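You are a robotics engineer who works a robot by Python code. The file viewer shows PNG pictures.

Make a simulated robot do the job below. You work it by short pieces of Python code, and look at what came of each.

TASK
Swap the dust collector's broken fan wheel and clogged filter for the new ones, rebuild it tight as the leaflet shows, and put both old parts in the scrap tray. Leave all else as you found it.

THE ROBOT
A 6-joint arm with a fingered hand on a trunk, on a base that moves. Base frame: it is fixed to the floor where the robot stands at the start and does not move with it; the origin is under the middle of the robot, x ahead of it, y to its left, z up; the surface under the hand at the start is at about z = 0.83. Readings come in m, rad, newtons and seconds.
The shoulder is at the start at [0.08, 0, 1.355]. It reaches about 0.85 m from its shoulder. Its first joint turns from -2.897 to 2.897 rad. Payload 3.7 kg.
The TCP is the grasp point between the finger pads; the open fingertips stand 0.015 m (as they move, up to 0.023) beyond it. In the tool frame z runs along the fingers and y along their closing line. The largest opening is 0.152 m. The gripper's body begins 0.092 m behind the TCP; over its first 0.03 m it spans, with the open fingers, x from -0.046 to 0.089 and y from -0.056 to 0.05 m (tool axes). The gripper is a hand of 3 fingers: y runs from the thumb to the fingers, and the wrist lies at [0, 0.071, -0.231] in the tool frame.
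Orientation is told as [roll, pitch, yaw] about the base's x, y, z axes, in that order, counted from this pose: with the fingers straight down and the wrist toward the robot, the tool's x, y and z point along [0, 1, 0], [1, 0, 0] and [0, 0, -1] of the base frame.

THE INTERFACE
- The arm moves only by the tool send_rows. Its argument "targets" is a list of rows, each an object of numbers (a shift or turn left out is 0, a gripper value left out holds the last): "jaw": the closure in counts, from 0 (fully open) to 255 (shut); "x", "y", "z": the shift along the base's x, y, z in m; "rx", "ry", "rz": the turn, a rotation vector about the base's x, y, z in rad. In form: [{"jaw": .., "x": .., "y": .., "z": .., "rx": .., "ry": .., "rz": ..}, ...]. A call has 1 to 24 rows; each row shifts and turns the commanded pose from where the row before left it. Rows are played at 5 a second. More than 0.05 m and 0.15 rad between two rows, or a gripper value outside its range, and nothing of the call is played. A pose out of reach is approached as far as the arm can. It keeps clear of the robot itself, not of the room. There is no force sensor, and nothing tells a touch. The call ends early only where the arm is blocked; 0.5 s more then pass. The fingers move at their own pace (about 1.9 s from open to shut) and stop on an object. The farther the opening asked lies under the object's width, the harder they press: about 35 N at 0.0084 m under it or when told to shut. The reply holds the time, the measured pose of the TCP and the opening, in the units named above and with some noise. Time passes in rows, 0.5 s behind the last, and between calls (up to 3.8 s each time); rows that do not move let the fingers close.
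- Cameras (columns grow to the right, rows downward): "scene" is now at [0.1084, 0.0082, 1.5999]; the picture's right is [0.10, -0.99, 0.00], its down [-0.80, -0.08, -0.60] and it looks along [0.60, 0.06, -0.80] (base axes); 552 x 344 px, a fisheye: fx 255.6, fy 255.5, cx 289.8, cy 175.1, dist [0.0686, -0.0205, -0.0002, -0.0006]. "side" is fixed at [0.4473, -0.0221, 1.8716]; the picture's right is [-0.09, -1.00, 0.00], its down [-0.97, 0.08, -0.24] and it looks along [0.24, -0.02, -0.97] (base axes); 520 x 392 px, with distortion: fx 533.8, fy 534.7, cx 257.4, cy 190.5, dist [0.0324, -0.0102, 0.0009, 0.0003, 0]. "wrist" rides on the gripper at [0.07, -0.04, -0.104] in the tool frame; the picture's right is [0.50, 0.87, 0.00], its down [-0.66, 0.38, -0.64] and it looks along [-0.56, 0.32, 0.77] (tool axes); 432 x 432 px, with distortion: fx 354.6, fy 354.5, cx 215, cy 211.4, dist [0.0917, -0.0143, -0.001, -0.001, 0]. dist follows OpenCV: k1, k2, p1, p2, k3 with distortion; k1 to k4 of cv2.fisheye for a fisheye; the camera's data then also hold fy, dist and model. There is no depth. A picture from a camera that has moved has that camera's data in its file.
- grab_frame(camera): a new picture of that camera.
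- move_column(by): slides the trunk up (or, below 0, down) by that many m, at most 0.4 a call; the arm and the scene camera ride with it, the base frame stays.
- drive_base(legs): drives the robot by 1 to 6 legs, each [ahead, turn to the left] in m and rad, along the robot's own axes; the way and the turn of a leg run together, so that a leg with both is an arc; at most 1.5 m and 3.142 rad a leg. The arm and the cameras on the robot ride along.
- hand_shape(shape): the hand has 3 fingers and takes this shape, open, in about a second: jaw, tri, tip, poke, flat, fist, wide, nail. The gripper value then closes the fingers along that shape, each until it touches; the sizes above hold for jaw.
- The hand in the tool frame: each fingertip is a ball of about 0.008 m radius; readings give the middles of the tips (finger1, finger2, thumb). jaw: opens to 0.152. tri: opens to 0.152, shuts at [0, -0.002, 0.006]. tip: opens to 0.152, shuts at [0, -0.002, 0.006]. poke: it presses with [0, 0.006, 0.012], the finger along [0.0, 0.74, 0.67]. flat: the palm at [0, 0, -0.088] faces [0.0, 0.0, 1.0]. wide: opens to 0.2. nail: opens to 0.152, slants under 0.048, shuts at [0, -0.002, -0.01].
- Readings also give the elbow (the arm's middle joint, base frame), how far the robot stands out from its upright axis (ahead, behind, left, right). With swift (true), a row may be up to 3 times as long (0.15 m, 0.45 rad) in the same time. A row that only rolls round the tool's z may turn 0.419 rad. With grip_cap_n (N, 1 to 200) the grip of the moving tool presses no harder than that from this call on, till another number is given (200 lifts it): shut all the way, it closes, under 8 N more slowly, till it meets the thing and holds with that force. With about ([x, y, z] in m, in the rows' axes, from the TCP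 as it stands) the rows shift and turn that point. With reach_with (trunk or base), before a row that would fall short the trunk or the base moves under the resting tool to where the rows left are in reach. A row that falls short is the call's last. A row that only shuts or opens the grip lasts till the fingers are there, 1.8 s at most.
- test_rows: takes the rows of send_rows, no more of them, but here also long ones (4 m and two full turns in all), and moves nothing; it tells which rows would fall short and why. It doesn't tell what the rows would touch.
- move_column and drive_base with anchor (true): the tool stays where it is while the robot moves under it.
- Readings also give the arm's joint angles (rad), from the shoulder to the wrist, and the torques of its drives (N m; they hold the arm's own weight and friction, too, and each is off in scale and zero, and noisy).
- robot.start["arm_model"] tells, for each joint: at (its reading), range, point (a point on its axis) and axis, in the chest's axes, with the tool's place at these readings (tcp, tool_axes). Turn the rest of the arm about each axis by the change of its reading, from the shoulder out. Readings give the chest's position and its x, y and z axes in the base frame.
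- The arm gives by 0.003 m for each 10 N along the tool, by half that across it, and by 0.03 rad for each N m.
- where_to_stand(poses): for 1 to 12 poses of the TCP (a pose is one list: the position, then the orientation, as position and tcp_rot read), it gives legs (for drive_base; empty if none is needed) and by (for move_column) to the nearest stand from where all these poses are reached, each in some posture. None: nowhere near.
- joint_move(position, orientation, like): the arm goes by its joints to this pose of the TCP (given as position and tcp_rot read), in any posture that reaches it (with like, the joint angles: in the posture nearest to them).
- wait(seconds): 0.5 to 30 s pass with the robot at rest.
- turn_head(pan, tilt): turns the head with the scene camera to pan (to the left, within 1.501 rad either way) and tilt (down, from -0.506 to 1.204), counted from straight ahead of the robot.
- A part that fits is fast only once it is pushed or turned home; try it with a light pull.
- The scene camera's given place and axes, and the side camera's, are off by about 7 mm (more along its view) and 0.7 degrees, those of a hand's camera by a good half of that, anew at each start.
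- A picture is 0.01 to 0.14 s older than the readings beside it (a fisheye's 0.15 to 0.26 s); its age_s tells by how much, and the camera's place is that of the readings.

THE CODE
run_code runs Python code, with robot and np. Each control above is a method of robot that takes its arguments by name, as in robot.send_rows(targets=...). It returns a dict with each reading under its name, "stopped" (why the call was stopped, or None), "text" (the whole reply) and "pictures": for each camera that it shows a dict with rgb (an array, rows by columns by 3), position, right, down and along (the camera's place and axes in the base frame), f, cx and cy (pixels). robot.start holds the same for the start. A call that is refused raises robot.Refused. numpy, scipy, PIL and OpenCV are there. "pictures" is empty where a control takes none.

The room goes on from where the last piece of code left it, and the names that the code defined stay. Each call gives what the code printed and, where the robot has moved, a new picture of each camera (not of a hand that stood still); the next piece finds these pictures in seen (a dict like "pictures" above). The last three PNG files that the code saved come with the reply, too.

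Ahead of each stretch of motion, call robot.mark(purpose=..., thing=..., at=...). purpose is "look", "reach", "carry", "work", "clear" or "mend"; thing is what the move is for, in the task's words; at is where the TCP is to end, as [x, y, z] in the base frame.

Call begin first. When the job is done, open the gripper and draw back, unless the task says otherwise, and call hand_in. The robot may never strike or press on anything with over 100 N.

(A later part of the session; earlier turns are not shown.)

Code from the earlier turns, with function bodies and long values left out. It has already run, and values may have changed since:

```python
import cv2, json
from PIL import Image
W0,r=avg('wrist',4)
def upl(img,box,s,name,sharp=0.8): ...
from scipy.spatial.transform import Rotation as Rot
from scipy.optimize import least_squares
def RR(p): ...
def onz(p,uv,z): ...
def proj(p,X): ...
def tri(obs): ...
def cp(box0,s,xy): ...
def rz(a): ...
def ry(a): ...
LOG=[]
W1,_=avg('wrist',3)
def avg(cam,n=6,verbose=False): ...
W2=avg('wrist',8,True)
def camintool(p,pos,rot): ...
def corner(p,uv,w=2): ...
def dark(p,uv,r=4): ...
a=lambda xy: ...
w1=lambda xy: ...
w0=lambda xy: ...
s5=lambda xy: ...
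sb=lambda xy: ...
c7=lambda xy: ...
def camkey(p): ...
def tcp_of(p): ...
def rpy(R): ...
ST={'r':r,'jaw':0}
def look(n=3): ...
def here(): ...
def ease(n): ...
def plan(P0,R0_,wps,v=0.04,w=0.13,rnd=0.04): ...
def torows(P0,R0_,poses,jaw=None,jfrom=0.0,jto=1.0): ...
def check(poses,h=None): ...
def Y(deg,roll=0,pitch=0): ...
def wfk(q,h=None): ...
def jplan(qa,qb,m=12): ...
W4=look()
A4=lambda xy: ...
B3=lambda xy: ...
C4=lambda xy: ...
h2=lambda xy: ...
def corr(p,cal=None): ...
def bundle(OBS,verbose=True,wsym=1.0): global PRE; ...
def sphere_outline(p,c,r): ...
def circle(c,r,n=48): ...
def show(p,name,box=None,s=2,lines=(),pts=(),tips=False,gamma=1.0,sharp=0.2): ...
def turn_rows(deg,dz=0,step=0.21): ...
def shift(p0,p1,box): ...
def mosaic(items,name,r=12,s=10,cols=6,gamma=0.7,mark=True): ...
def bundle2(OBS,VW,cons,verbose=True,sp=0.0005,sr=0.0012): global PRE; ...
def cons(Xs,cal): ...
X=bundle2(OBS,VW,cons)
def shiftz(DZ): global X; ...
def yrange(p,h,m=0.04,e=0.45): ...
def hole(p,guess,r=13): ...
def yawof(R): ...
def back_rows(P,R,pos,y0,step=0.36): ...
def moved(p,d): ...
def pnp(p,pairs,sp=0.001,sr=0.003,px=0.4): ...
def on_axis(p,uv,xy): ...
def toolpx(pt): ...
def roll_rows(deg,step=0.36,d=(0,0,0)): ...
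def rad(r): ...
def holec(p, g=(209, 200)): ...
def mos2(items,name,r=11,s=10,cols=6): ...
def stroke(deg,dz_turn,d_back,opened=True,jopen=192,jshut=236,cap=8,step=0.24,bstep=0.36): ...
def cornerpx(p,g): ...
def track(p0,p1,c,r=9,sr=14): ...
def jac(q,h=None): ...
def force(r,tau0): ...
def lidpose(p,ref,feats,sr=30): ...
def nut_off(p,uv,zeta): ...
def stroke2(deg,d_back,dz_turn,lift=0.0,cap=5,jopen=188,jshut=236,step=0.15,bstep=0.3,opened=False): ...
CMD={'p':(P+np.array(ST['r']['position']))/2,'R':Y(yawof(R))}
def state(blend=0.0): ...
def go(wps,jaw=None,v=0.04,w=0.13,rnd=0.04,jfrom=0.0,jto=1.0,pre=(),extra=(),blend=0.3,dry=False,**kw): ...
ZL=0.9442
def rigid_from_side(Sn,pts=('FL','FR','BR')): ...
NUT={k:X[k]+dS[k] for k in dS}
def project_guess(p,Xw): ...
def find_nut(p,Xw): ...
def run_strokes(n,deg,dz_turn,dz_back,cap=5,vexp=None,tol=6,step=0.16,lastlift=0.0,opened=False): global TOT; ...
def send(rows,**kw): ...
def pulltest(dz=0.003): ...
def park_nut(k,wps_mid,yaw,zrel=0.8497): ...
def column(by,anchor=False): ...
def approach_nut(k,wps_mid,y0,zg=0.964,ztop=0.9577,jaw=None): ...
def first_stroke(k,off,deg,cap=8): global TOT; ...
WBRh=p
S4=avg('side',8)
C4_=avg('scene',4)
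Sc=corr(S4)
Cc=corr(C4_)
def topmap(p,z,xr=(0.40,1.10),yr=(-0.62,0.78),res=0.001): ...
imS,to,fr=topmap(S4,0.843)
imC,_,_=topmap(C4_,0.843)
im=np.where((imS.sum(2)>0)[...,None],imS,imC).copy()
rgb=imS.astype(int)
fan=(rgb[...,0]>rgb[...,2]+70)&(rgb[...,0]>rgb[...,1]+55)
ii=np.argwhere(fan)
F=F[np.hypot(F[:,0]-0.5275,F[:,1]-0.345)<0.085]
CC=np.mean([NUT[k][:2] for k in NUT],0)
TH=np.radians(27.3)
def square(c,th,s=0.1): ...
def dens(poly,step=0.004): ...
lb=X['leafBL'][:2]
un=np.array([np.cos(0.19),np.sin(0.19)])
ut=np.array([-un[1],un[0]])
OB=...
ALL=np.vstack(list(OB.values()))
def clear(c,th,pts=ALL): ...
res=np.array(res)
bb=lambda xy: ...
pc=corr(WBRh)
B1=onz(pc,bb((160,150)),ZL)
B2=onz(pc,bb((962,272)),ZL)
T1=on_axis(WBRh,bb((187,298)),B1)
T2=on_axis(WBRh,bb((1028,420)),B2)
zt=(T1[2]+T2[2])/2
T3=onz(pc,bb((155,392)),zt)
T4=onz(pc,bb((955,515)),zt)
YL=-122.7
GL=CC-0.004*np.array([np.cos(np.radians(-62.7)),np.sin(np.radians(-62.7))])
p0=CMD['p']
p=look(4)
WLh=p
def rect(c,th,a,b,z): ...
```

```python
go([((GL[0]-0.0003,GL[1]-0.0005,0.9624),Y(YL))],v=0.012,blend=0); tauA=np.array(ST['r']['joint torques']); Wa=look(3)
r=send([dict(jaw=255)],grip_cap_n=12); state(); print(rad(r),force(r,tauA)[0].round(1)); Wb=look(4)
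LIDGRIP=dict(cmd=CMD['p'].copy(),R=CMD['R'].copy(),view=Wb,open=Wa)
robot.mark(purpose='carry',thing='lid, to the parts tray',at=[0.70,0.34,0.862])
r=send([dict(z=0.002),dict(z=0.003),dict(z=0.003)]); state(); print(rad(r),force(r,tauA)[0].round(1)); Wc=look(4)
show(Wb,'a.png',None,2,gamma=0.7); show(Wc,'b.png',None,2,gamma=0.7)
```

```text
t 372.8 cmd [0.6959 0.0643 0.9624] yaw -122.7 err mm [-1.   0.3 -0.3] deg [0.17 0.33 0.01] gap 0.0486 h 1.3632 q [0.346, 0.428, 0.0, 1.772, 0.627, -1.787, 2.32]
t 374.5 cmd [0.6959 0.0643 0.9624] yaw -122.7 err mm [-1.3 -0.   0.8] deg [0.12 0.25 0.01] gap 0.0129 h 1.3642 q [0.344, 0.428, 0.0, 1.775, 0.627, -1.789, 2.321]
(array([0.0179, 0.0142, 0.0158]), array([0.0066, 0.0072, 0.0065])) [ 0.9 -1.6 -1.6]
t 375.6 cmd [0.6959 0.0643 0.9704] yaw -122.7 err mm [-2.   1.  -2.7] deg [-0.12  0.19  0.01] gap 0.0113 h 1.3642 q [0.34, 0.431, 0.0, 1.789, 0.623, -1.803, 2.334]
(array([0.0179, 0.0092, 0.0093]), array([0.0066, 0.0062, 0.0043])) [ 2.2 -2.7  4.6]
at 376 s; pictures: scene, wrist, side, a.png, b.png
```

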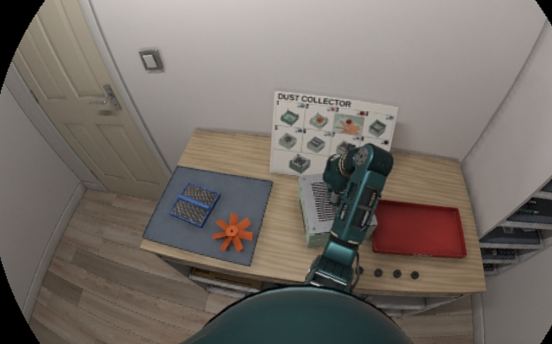

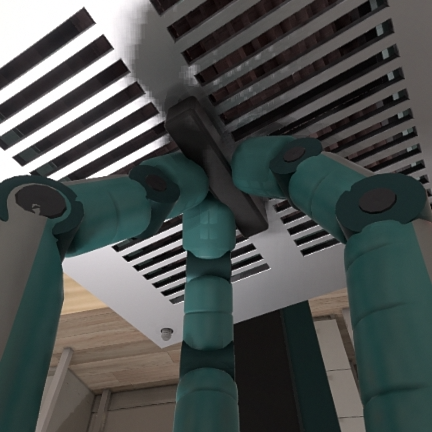

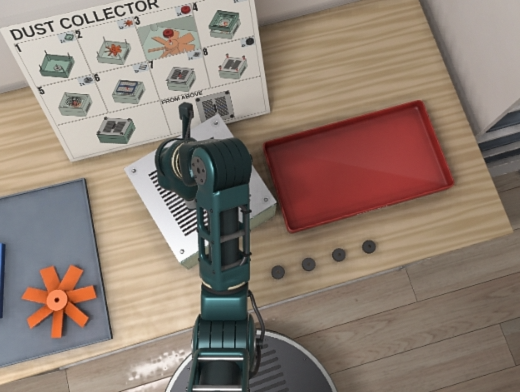

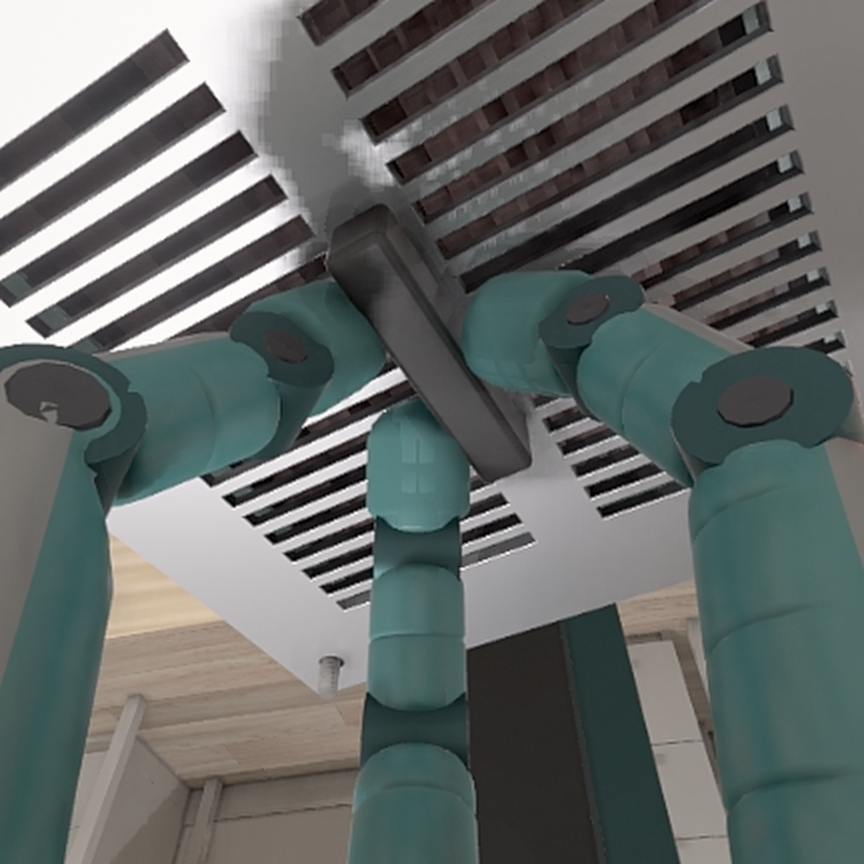

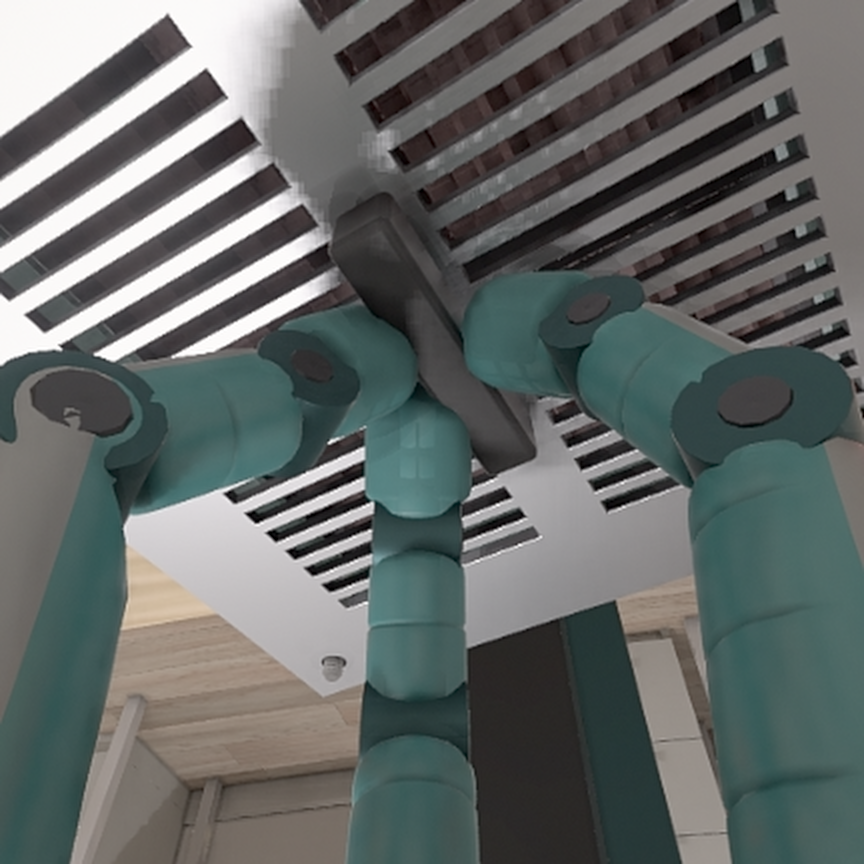

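```python
from scipy.ndimage import map_coordinates as mcoord
def fingermask(p):
    f=p['fl']; g=(f[...,1]>f[...,0]*1.22+3)&(f[...,2]>f[...,0]*1.15)&(f[...,1]>f[...,2]*0.9)
    g=cv2.morphologyEx(g.astype(np.uint8),cv2.MORPH_OPEN,np.ones((5,5),np.uint8)); g=cv2.morphologyEx(g,cv2.MORPH_CLOSE,np.ones((25,25),np.uint8))
    return cv2.dilate(g,np.ones((9,9),np.uint8))>0
def edgefit(p,pts,nors,c0,R0_,chan=None,search=(5,3,2,1.5,1.2),mask=None,prior=(0.004,0.03),minc=0.08,free=(1,1,1,1,1,1),verbose=True):
    """pts: model edge points; nors: in-model direction to the brighter side (zero sign: see pol). returns pose"""
    pc=corr(p); G=np.log(p['fl'].mean(2)+8) if chan is None else chan; G=cv2.GaussianBlur(G.astype(np.float32),(0,0),0.6)
    mask=fingermask(p) if mask is None else mask; H,W=G.shape
    P3,T3,N3=pts,nors[:,:3],nors[:,3:6]; pol=nors[:,6]
    x=np.zeros(6); pose=lambda x:(c0+x[:3],Rot.from_rotvec(x[3:]).as_matrix()@R0_)
    wp=np.array([1/prior[0]]*3+[1/prior[1]]*3)/np.where(np.array(free)>0,np.array(free,float),1e-3)
    for sr in search:
        c,R_=pose(x); Xw=c+P3@R_.T; vis=((Xw-pc['position'])@RR(pc)); vis=(vis[:,2]>0.02)&(np.hypot(vis[:,0],vis[:,1])<1.3*vis[:,2])
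        u=proj(pc,Xw); t=proj(pc,Xw+1e-3*T3@R_.T)-u; nb=proj(pc,Xw+1e-3*N3@R_.T)-u
        n=np.c_[t[:,1],-t[:,0]]; n/=np.linalg.norm(n,axis=1)[:,None]+1e-12; n*=np.sign((n*nb).sum(1))[:,None]
        good=vis&(u[:,0]>sr+2)&(u[:,0]<W-sr-3)&(u[:,1]>sr+2)&(u[:,1]<H-sr-3); ui=np.clip(np.nan_to_num(u).astype(int),0,[W-1,H-1]); good&=~mask[ui[:,1],ui[:,0]]
        s=np.arange(-sr,sr+0.01,0.1); S=u[good][:,None,:]+s[None,:,None]*n[good][:,None,:]
        a=mcoord(G,[S[...,1]+0.6*n[good][:,1:2],S[...,0]+0.6*n[good][:,0:1]],order=1)-mcoord(G,[S[...,1]-0.6*n[good][:,1:2],S[...,0]-0.6*n[good][:,0:1]],order=1)
        a=np.where(pol[good][:,None]==0,np.abs(a),a*pol[good][:,None])
        k=a.argmax(1); okk=(a.max(1)>minc)&(k>0)&(k<len(s)-1); idx=np.where(good)[0][okk]; tg=S[np.arange(len(k)),k][okk]; nn=n[idx]
        def f(x):
            c,R_=pose(x); return np.r_[((proj(pc,c+P3[idx]@R_.T)-tg)*nn).sum(1)/0.6,x*wp]
        so=least_squares(f,x,loss='cauchy',x_scale=0.001); x=so.x
    c,R_=pose(x); e=so.fun[:-6]*0.6
    if verbose: print('edges',len(idx),'of',good.sum(),'med',np.median(np.abs(e)).round(2),'c',c,'rpy',Rot.from_matrix(R_).as_euler('xyz',degrees=True).round(2))
    return c,R_
def seg(a,b,nb,pol=1,step=0.004):
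    a=np.array(a,float);b=np.array(b,float); L=np.linalg.norm(b-a); n=max(1,int(L/step)); s=(np.arange(n)+.5)/n
    return [(a+(b-a)*u,np.r_[(b-a)/L,nb,pol]) for u in s]
E=[]; LIDL=[]
for sg in (1,-1):
    for i in range(15):
        u0=-0.066+i*0.0091; u1=u0+0.0046; v0,v1=sg*0.0085,sg*0.0675
        E+=seg((u0,v0,0),(u0,v1,0),(-1,0,0),step=0.008)+seg((u1,v0,0),(u1,v1,0),(1,0,0),step=0.008)+seg((u0,v0,0),(u1,v0,0),(0,-sg,0),step=0.002)+seg((u0,v1,0),(u1,v1,0),(0,sg,0),step=0.002)
        LIDL.append(np.array([(u0,v0,0),(u0,v1,0),(u1,v1,0),(u1,v0,0),(u0,v0,0)]))
LIDE=(np.array([e[0] for e in E]),np.array([e[1] for e in E]))
def intool(p,c,R_): return p['R'].T@(c-p['P']), p['R'].T@R_
def lidfit(p,c0,R0_,**kw):
    g=p['fl'].mean(2); ch=np.sqrt(g+4)/4
    return edgefit(p,*LIDE,np.array(c0,float),R0_,chan=ch,**kw)
out=[]
for q,z in ((WLh,ZL),(Wa,ZL),(Wb,ZL),(Wc,ZL+0.003)):
    c,R_=lidfit(q,[*CC,z],rz(TH)); ct,Rt=intool(q,c,R_); print('   in tool',ct); out.append((c,R_))
c,R_=out[-1]
show(Wc,'a.png',None,3,lines=[c+np.vstack(LIDL[:15])@R_.T,c+np.vstack(LIDL[15:])@R_.T,c+rect((0,0),0,0.029,0.006,0.012)@R_.T],tips=True,gamma=0.7)
```

```text
edges 114 of 347 med 0.25 c [0.6991 0.0615 0.9461] rpy [-0.86 -0.16 27.  ]
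   in tool [0.0057 0.0013 0.0358]
edges 99 of 326 med 0.4 c [0.6977 0.0627 0.9447] rpy [-0.02 -0.07 26.77]
   in tool [0.0049 0.0011 0.0172]
edges 76 of 275 med 0.31 c [0.6982 0.0617 0.9464] rpy [-0.89  0.4  27.17]
   in tool [0.0056 0.0004 0.0169]
edges 74 of 273 med 0.25 c [0.6992 0.0614 0.9506] rpy [ 0.78  0.17 27.5 ]
   in tool [0.0074 0.0012 0.0176]
at 376 s; pictures: a.png
```

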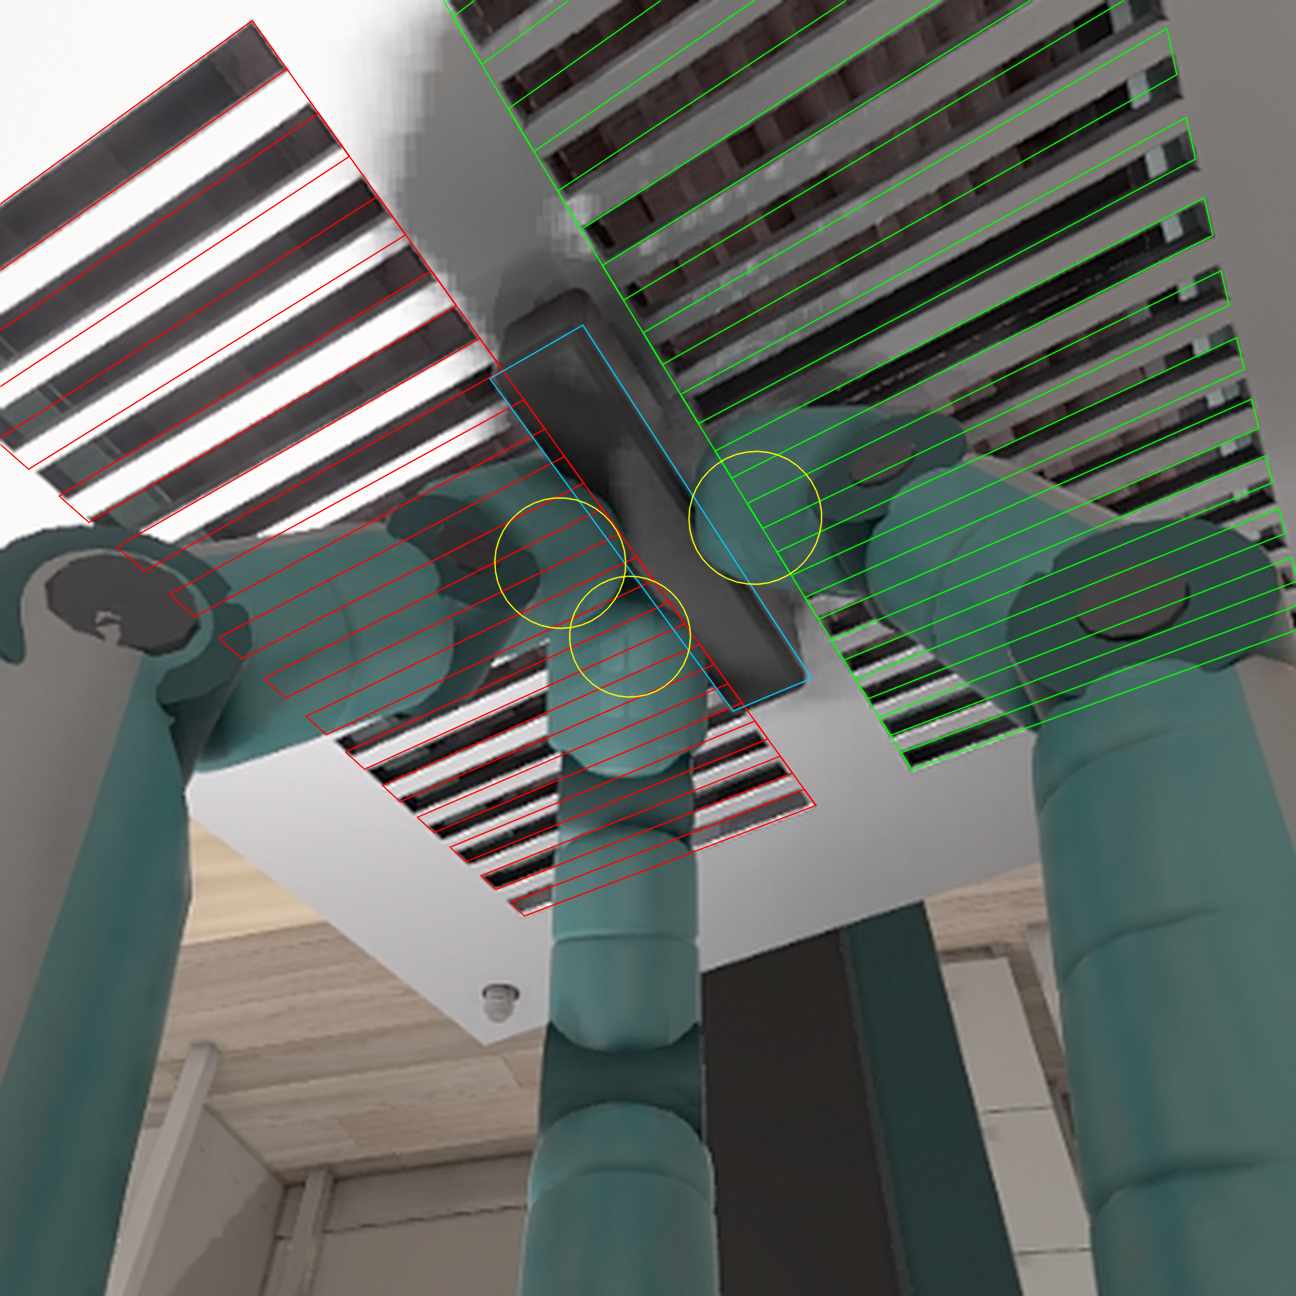

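```python
def rectify(p,c,R_,half=0.11,res=0.00025,gamma=0.7,z=0):
    s=np.arange(half,-half,-res); U,Vv=np.meshgrid(s,s,indexing='ij'); pts=c+np.c_[U.ravel(),Vv.ravel(),np.full(U.size,z)]@R_.T
    pc=corr(p); cc=(pts-pc['position'])@RR(pc); bad=(cc[:,2]<0.02)|(np.hypot(cc[:,0],cc[:,1])>1.3*cc[:,2]); n=cc[:,:2]/np.clip(cc[:,2:],1e-3,None); d=p['dist']; r2=np.clip((n*n).sum(1),0,2.2)
    if p['model']=='fisheye':
        r=np.sqrt(r2); th=np.arctan(r); n=n*(th*(1+d[0]*th**2+d[1]*th**4+d[2]*th**6+d[3]*th**8)/np.clip(r,1e-9,None))[:,None]
    else:
        k=1+d[0]*r2+d[1]*r2*r2; x,y=n.T; n=np.c_[x*k+2*d[2]*x*y+d[3]*(r2+2*x*x),y*k+d[2]*(r2+2*y*y)+2*d[3]*x*y]
    u=np.where(bad,-50,n[:,0]*p['f']+p['cx']).reshape(U.shape).astype(np.float32); v=(n[:,1]*p['fy']+p['cy']).reshape(U.shape).astype(np.float32)
    im=np.clip(cv2.remap(p['fl'].astype(np.float32),u,v,cv2.INTER_CUBIC),0,255); return (255*(im/255)**gamma).astype(np.uint8),s
im,s=rectify(S4,np.array([*CC,ZL]),rz(TH),gamma=1)
prof=im[:,(np.abs(np.abs(s)-0.04)<0.015)].mean((1,2)); m=prof<(prof[(np.abs(s)<0.06)].mean()); e=s[1:][np.diff(m.astype(int))!=0]; print(e[np.abs(e)<0.08])
rows_=(np.abs(s)<0.06); prof=im[rows_].mean((0,2)); m=prof<(np.percentile(prof,80)+np.percentile(prof,25))/2; print(s[1:][np.diff(m.astype(int))!=0])
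im2,_=rectify(WLh,np.array([*CC,ZL]),rz(TH))
prof=im2[:,(np.abs(s-0.02)<0.004)].mean((1,2)); 
Image.fromarray(np.hstack([im,im2])).save('a.png')
```

```text
[ 0.0657  0.0615  0.0577  0.0535  0.0495  0.0455  0.0417  0.0375  0.0335  0.0295  0.0257  0.0215  0.0177  0.0135  0.0097  0.0055  0.0017 -0.002  -0.0063
 -0.0103 -0.0143 -0.0183 -0.0223 -0.0263 -0.0303 -0.0343 -0.0383 -0.0423 -0.0463 -0.0503 -0.0543 -0.0583 -0.0623 -0.066 ]
[ 0.101   0.0672  0.0092  0.0052 -0.0678 -0.099 ]
at 376 s; pictures: a.png
```

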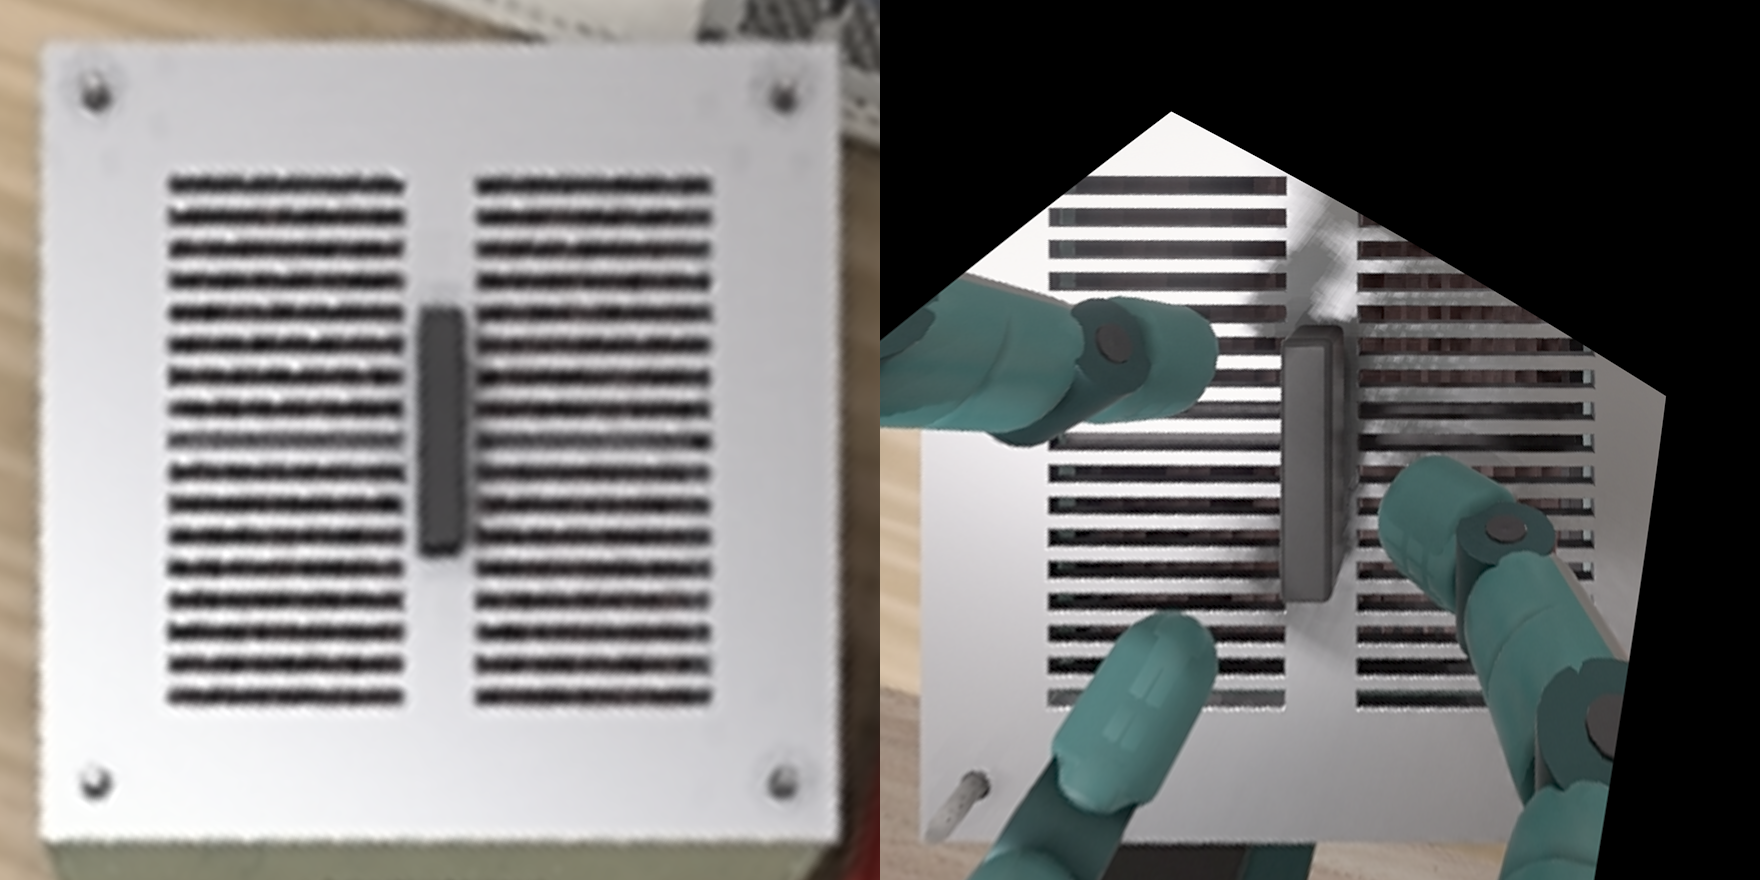

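```python
E=[]; LIDL=[]
for sg in (1,-1):
    for i in range(17):
        u0=-0.066+i*0.008; u1=u0+0.004; v0,v1=sg*0.009,sg*0.068
        E+=seg((u0,v0,0),(u0,v1,0),(-1,0,0),step=0.008)+seg((u1,v0,0),(u1,v1,0),(1,0,0),step=0.008)+seg((u0,v0,0),(u1,v0,0),(0,-sg,0),step=0.0019)+seg((u0,v1,0),(u1,v1,0),(0,sg,0),step=0.0019)
        LIDL.append(np.array([(u0,v0,0),(u0,v1,0),(u1,v1,0),(u1,v0,0),(u0,v0,0)]))
LIDE=(np.array([e[0] for e in E]),np.array([e[1] for e in E]))
LF={}
for nm,q,z in (('hover',WLh,ZL),('open',Wa,ZL),('shut',Wb,ZL),('lift',Wc,ZL+0.005),('BRh',WBRh,ZL)):
    c,R_=lidfit(q,[*CC,z],rz(TH)); ct,Rt=intool(q,c,R_); print(nm,'   in tool',ct); LF[nm]=(c,R_,ct,Rt)
c,R_=edgefit(S4,*LIDE,np.array([*CC,ZL]),rz(TH),mask=np.zeros((392,520),bool),search=(1,1,0.8),free=(1,1,0.1,0.02,0.02,1))
r=send([dict(x=-0.0015,y=0.0012,z=0.002),dict(z=0.004),dict(z=0.005),dict(z=0.007),dict(z=0.005)]); state(); print(rad(r),force(r,tauA)[0].round(1)); Wd=look(4)
c,R_=lidfit(Wd,Wd['P']+Wd['R']@LF['lift'][2],Wd['R']@LF['lift'][3]); print(intool(Wd,c,R_)[0])
show(Wd,'a.png',None,2,lines=[c+np.vstack(LIDL[:17])@R_.T,c+np.vstack(LIDL[17:])@R_.T],gamma=0.7)
```

```text
edges 349 of 389 med 0.24 c [0.6981 0.0609 0.9447] rpy [ 0.02 -0.09 27.1 ]
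hover    in tool [0.0052 0.0024 0.0371]
edges 322 of 369 med 0.27 c [0.6976 0.063  0.9442] rpy [ 0.02 -0.01 27.13]
open    in tool [0.0047 0.0009 0.0178]
edges 262 of 312 med 0.21 c [0.6971 0.0611 0.9451] rpy [-0.05 -0.02 27.07]
shut    in tool [0.0051 0.0015 0.0181]
edges 245 of 308 med 0.2 c [0.699  0.0616 0.9496] rpy [ 0.52  0.38 27.24]
lift    in tool [0.007  0.0011 0.0186]
edges 352 of 394 med 0.2 c [0.6976 0.06   0.9432] rpy [-0.13  0.02 27.28]
BRh    in tool [-0.0556  0.1061  0.0392]
edges 605 of 612 med 0.11 c [0.6985 0.0616 0.9418] rpy [ 0.   -0.   27.21]
t 376.9 cmd [0.6944 0.0655 0.9934] yaw -122.7 err mm [ 0.2 -0.5  0.4] deg [-0.   -0.06 -0.09] gap 0.0117 h 1.3635 q [0.34, 0.468, 0.0, 1.838, 0.635, -1.866, 2.382]
(array([0.0199, 0.0086, 0.0086]), array([0.0068, 0.0061, 0.0029])) [-0.6 -0.3  4. ]
edges 257 of 313 med 0.28 c [0.6988 0.06   0.9744] rpy [ 3.95  0.91 27.6 ]
[0.007  0.001  0.0187]
at 377 s; pictures: scene, wrist, side, a.png
```

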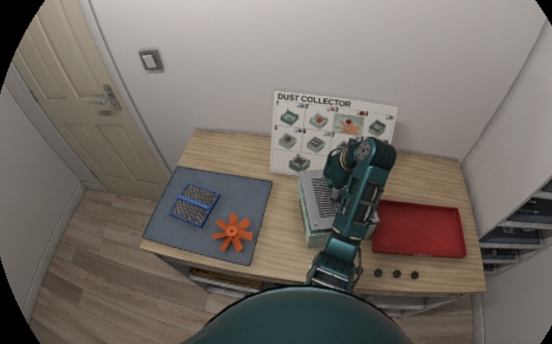

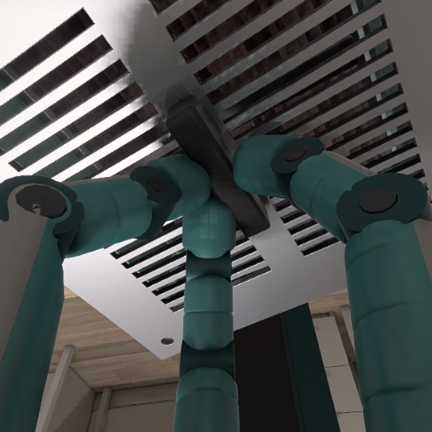

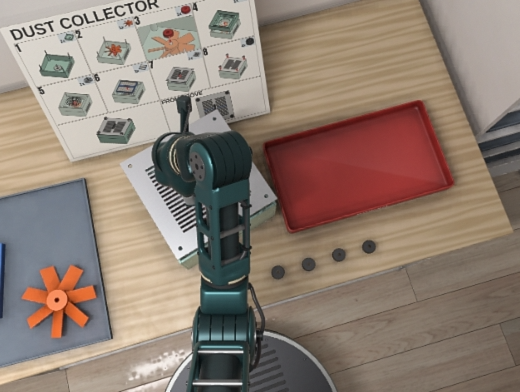

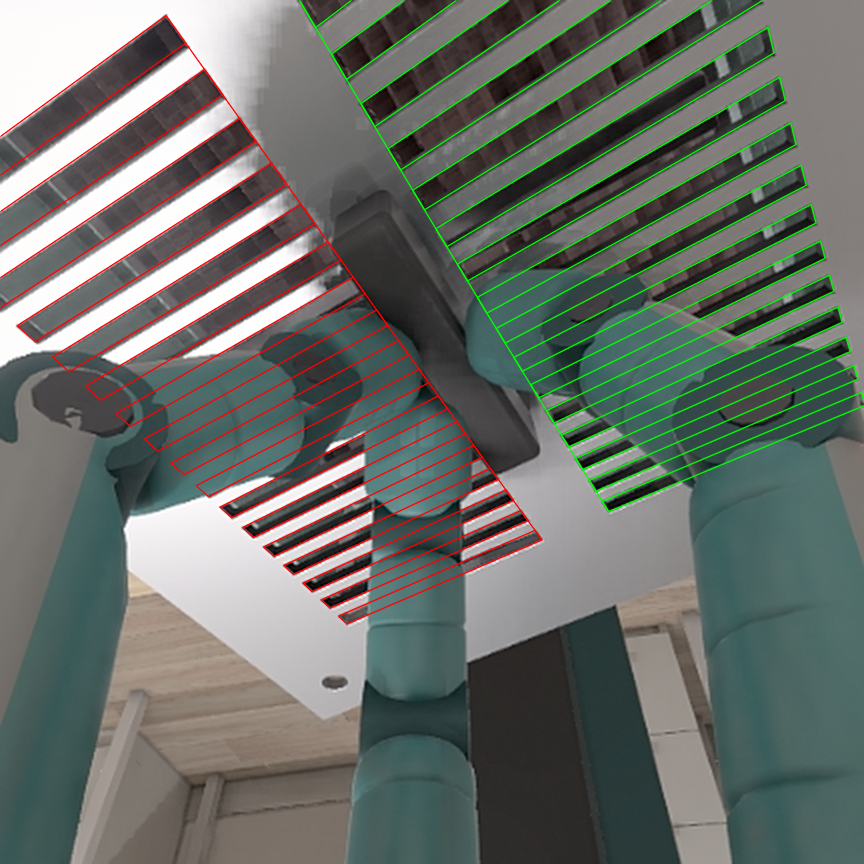

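```python
def tool_for(c,R_,ct,Rt):
    Rtool_=R_@Rt.T; return np.array(c)-Rtool_@ct,Rtool_
ct,Rt=intool(Wd,c,R_)
LIDPARK=np.array([0.700,0.340,0.843]); RLP=rz(np.radians(87))
pa,Ra=tool_for(LIDPARK,RLP,ct,Rt); print(pa,np.degrees(rpy(Ra)))
pm,Rm=tool_for((0.685,0.21,0.982),rz(np.radians(52)),ct,Rt)
wps=[(pm,Rm),(pa+[-0.002,-0.004,0.125],Ra),(pa+[0,0,0.035],Ra)]
poses=go(wps,v=0.025,w=0.1,dry=True,rnd=0.02)
print(check([(pa,Ra)]))
for P_,R_t in poses:
    cc=P_+R_t@ct; cs=cc+np.array([[.1,.1,0],[.1,-.1,0],[-.1,.1,0],[-.1,-.1,0]])@(R_t@Rt).T
    print(cc,'low',cs[:,2].min().round(3),'leaf gap',((0.852+(cs[:,2]-0.831)*0.46)-cs[:,:2]@un)[cs[:,:2]@ut<0.2].min().round(3))
```

```text
[0.692  0.3375 0.8611] [  3.9249  -1.1522 -63.3948]
19 ###################
#
[0.6992 0.067  0.9751] low 0.967 leaf gap 0.09
[0.698  0.0793 0.9757] low 0.968 leaf gap 0.087
[0.6962 0.0978 0.9766] low 0.97 leaf gap 0.083
[0.6938 0.1224 0.9777] low 0.973 leaf gap 0.079
[0.6914 0.147  0.9789] low 0.976 leaf gap 0.075
[0.6889 0.1717 0.9801] low 0.978 leaf gap 0.072
[0.6864 0.1964 0.9813] low 0.981 leaf gap 0.069
[0.686 0.219 0.981] low 0.981 leaf gap 0.065
[0.6883 0.2392 0.9788] low 0.979 leaf gap 0.058
[0.6905 0.2593 0.9765] low 0.977 leaf gap 0.053
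[0.6926 0.2795 0.9743] low 0.974 leaf gap 0.049
[0.6946 0.2996 0.972 ] low 0.972 leaf gap 0.128
[0.6965 0.3197 0.9698] low 0.97 leaf gap 0.108
[0.6981 0.3358 0.9628] low 0.963 leaf gap 0.091
[0.6986 0.3373 0.9389] low 0.939 leaf gap 0.079
[0.6992 0.3384 0.9146] low 0.915 leaf gap 0.067
[0.6996 0.3392 0.8963] low 0.896 leaf gap 0.058
[0.6999 0.3397 0.8841] low 0.884 leaf gap 0.052
[0.7   0.34  0.878] low 0.878 leaf gap 0.049
at 377 s; pictures: none, as the robot has not moved
```

```python
p0=CMD['p']
wps=[(p0+[-0.002,0.012,0.009],CMD['R']),(pm+[0,0,0.006],Rm),(pa+[-0.002,-0.004,0.13],Ra),(pa+[0,0,0.035],Ra)]
go(wps,v=0.025,w=0.1,rnd=0.02); p=look(4); print(rad(ST['r']))
c,R_=lidfit(p,p['P']+p['R']@ct,p['R']@Rt); ct,Rt=intool(p,c,R_); print(ct)
show(p,'a.png',None,2,lines=[c+np.vstack(LIDL[:17])@R_.T,c+np.vstack(LIDL[17:])@R_.T],gamma=0.7)
S5=avg('side',4); show(S5,'b.png',(0,130,290,360),4,lines=[c+rect((0,0),0,0.1,0.1,0)@R_.T,LIDPARK+rect((0,0),0,0.1,0.1,0)@RLP.T],gamma=0.9)
```

```text
t 381.3 cmd [0.6919 0.3374 0.8961] yaw -63.4 err mm [-0.1  0.9 -1.1] deg [-0.03 -0.06 -0.12] gap 0.0117 h 1.363 q [-0.218, 0.686, 0.0, 1.038, 0.679, -1.634, 1.628]
(array([0.0199, 0.0086, 0.0082]), array([0.0068, 0.0061, 0.0025]))
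edges 235 of 311 med 0.24 c [0.6983 0.3411 0.8769] rpy [ 0.06  0.45 87.14]
[0.0072 0.001  0.0188]
at 381 s; pictures: scene, wrist, side, a.png, b.png
```

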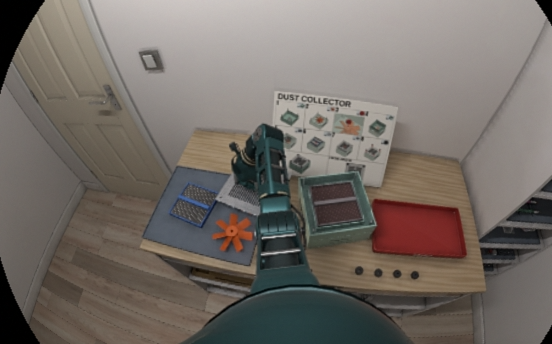

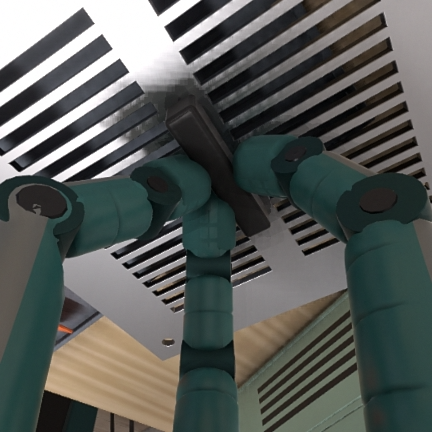

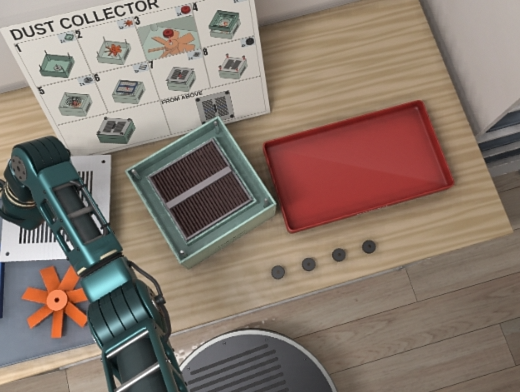

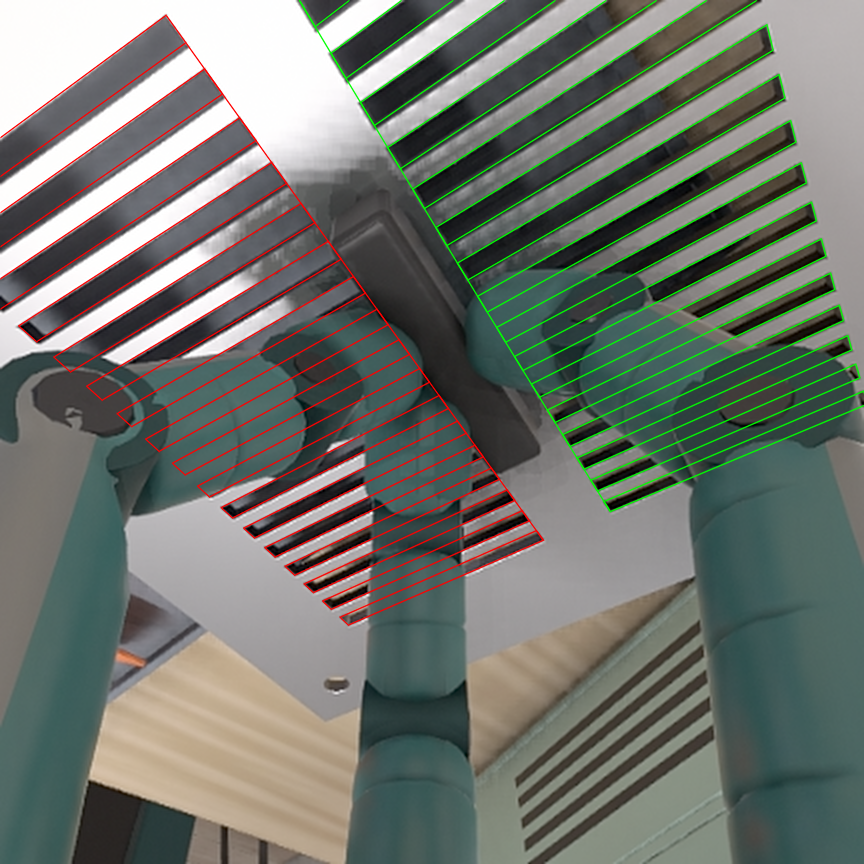

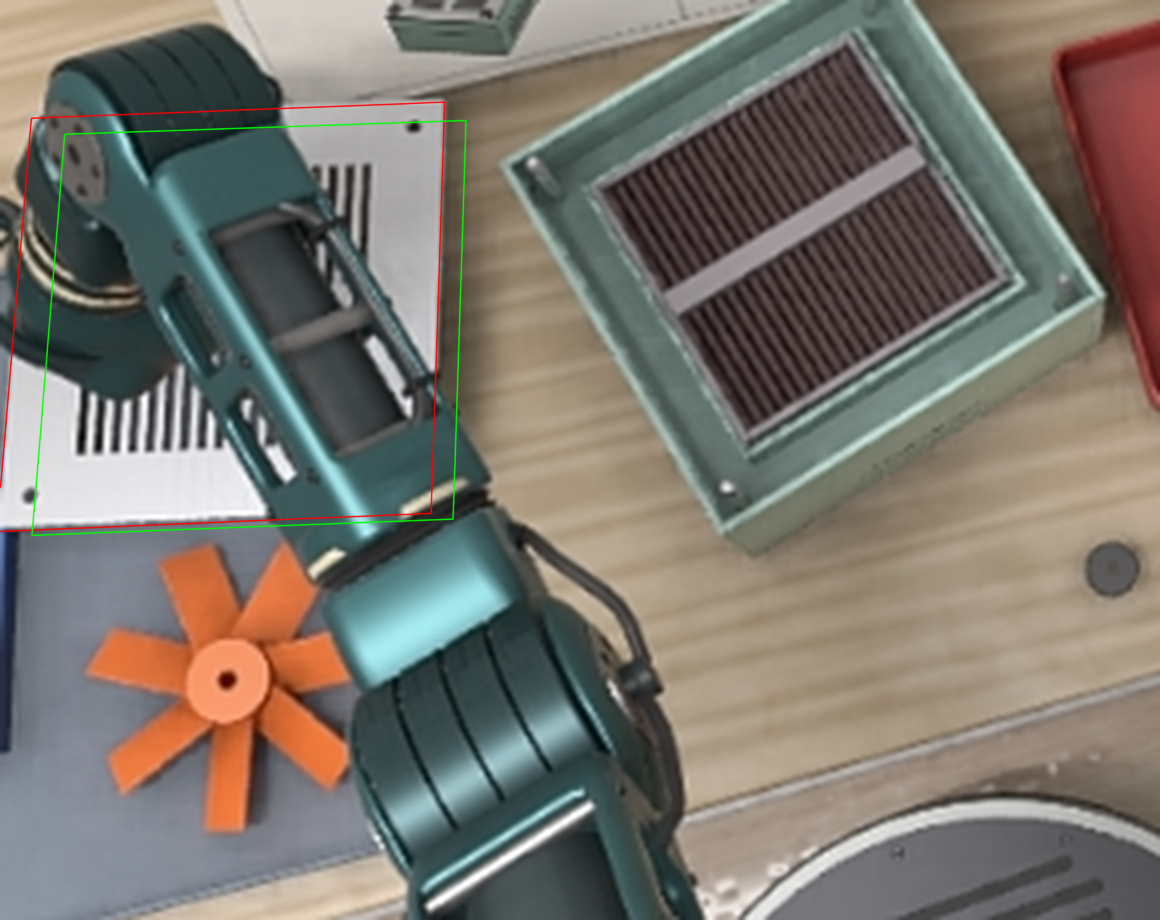

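```python
tauA=np.array(ST['r']['joint torques'])
go([(CMD['p']+[0.0005,-0.001,-0.030],CMD['R'])],v=0.01,blend=0); print(force(ST['r'],tauA)[0].round(1)); tauB=np.array(ST['r']['joint torques'])
p=look(3); c,R_=lidfit(p,p['P']+p['R']@ct,p['R']@Rt); print(intool(p,c,R_)[0])
send([dict(z=-0.003),dict(z=-0.0025)]); state(); print(force(ST['r'],tauB)[0].round(1))
p=look(3); c,R_=lidfit(p,p['P']+p['R']@ct,p['R']@Rt); print(intool(p,c,R_)[0])
```

```text
t 382.6 cmd [0.6924 0.3367 0.8658] yaw -63.4 err mm [ 0.8  0.1 -0.1] deg [-0.03 -0.06 -0.12] gap 0.0117 h 1.363 q [-0.215, 0.688, 0.0, 0.925, 0.677, -1.546, 1.553]
[-0.2 -0.  -0.7]
edges 250 of 311 med 0.23 c [0.7013 0.3404 0.8472] rpy [-0.01  0.35 87.08]
[0.0072 0.001  0.0188]
t 383.2 cmd [0.6924 0.3367 0.8603] yaw -63.4 err mm [-0.4 -0.8  3.3] deg [ 0.13 -0.2  -0.04] gap 0.0115 h 1.3639 q [-0.215, 0.691, 0.0, 0.904, 0.679, -1.531, 1.543]
[ 1.   0.2 -4.8]
edges 246 of 313 med 0.22 c [0.6997 0.3385 0.8458] rpy [-0.09  0.06 87.2 ]
[0.0073 0.0009 0.0183]
at 383 s; pictures: scene, wrist, side
```

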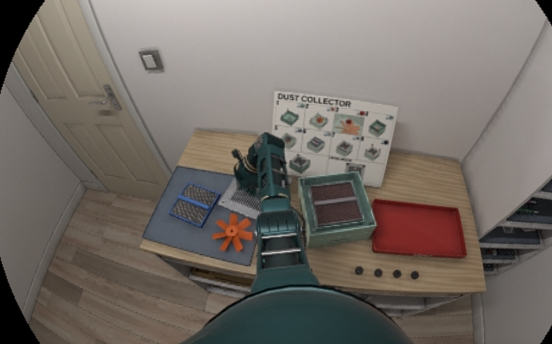

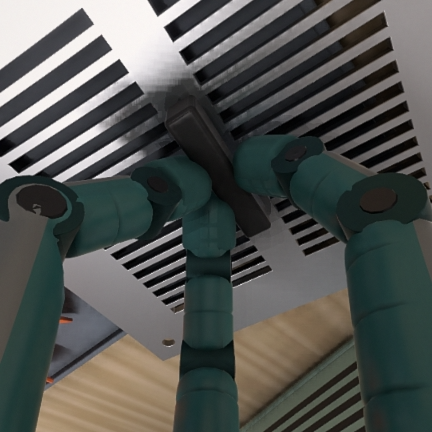

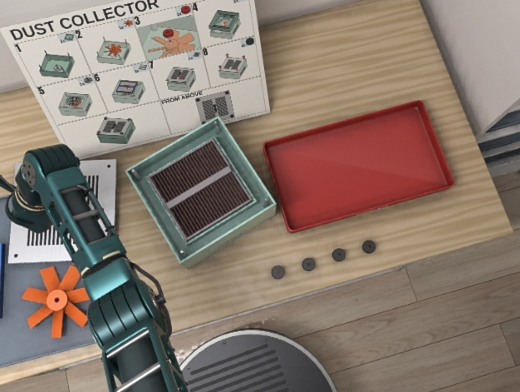

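```python
robot.mark(purpose='clear',thing='lid',at=[0.692,0.337,0.9])
send([dict(z=0.002),dict(jaw=195,z=0.001),dict(z=0.001),dict(z=0.002)]); state(0.3); p=look(3)
c,R_=lidfit(p,(0.6997,0.3385,0.845),rz(np.radians(87.2))); LIDPARK=c.copy(); RLP=R_.copy()
S5=avg('side',12); C5=avg('scene',8)
im,s=rectify(S5,np.array([*CC,0.93]),rz(TH),gamma=0.8,half=0.12); im2,_=rectify(C5,np.array([*CC,0.93]),rz(TH),gamma=0.7,half=0.12)
Image.fromarray(np.hstack([im,im2])).save('a.png')
# the new filter: bar height
wa=lambda xy:cp((160,0),5,xy)
print('bar right end',tri([(corr(W1),w1((437,425))),(corr(W2),wa((296,745))),(corr(W0),w0((843,403)))]))
print('bar right end far',tri([(corr(W1),w1((453,441))),(corr(W2),wa((326,778))),(corr(W4),C4((180,275)))]))
show(W1,'b.png',(150,15,415,260),5,gamma=0.8)
show(W4,'c.png',(0,225,100,345),9,gamma=0.7)
```

```text
t 384.3 cmd [0.6924 0.3367 0.8663] yaw -63.4 err mm [ 0.4 -0.3  0.4] deg [ 0.08 -0.17  0.01] gap 0.0391 h 1.3633 q [-0.216, 0.686, 0.0, 0.93, 0.677, -1.548, 1.555]
edges 282 of 349 med 0.3 c [0.7004 0.3389 0.8453] rpy [-0.1  -0.06 87.52]
bar right end (array([0.5704, 0.4576, 0.8591]), [array([0.4, 1.1]), array([ 0. , -0.1]), array([-0.8, -1. ])])
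bar right end far (array([0.5804, 0.4572, 0.8603]), [array([0. , 0.4]), array([ 0.1, -0.3]), array([ 0.1, -0. ])])
at 384 s; pictures: scene, wrist, side, a.png, b.png, c.png
```

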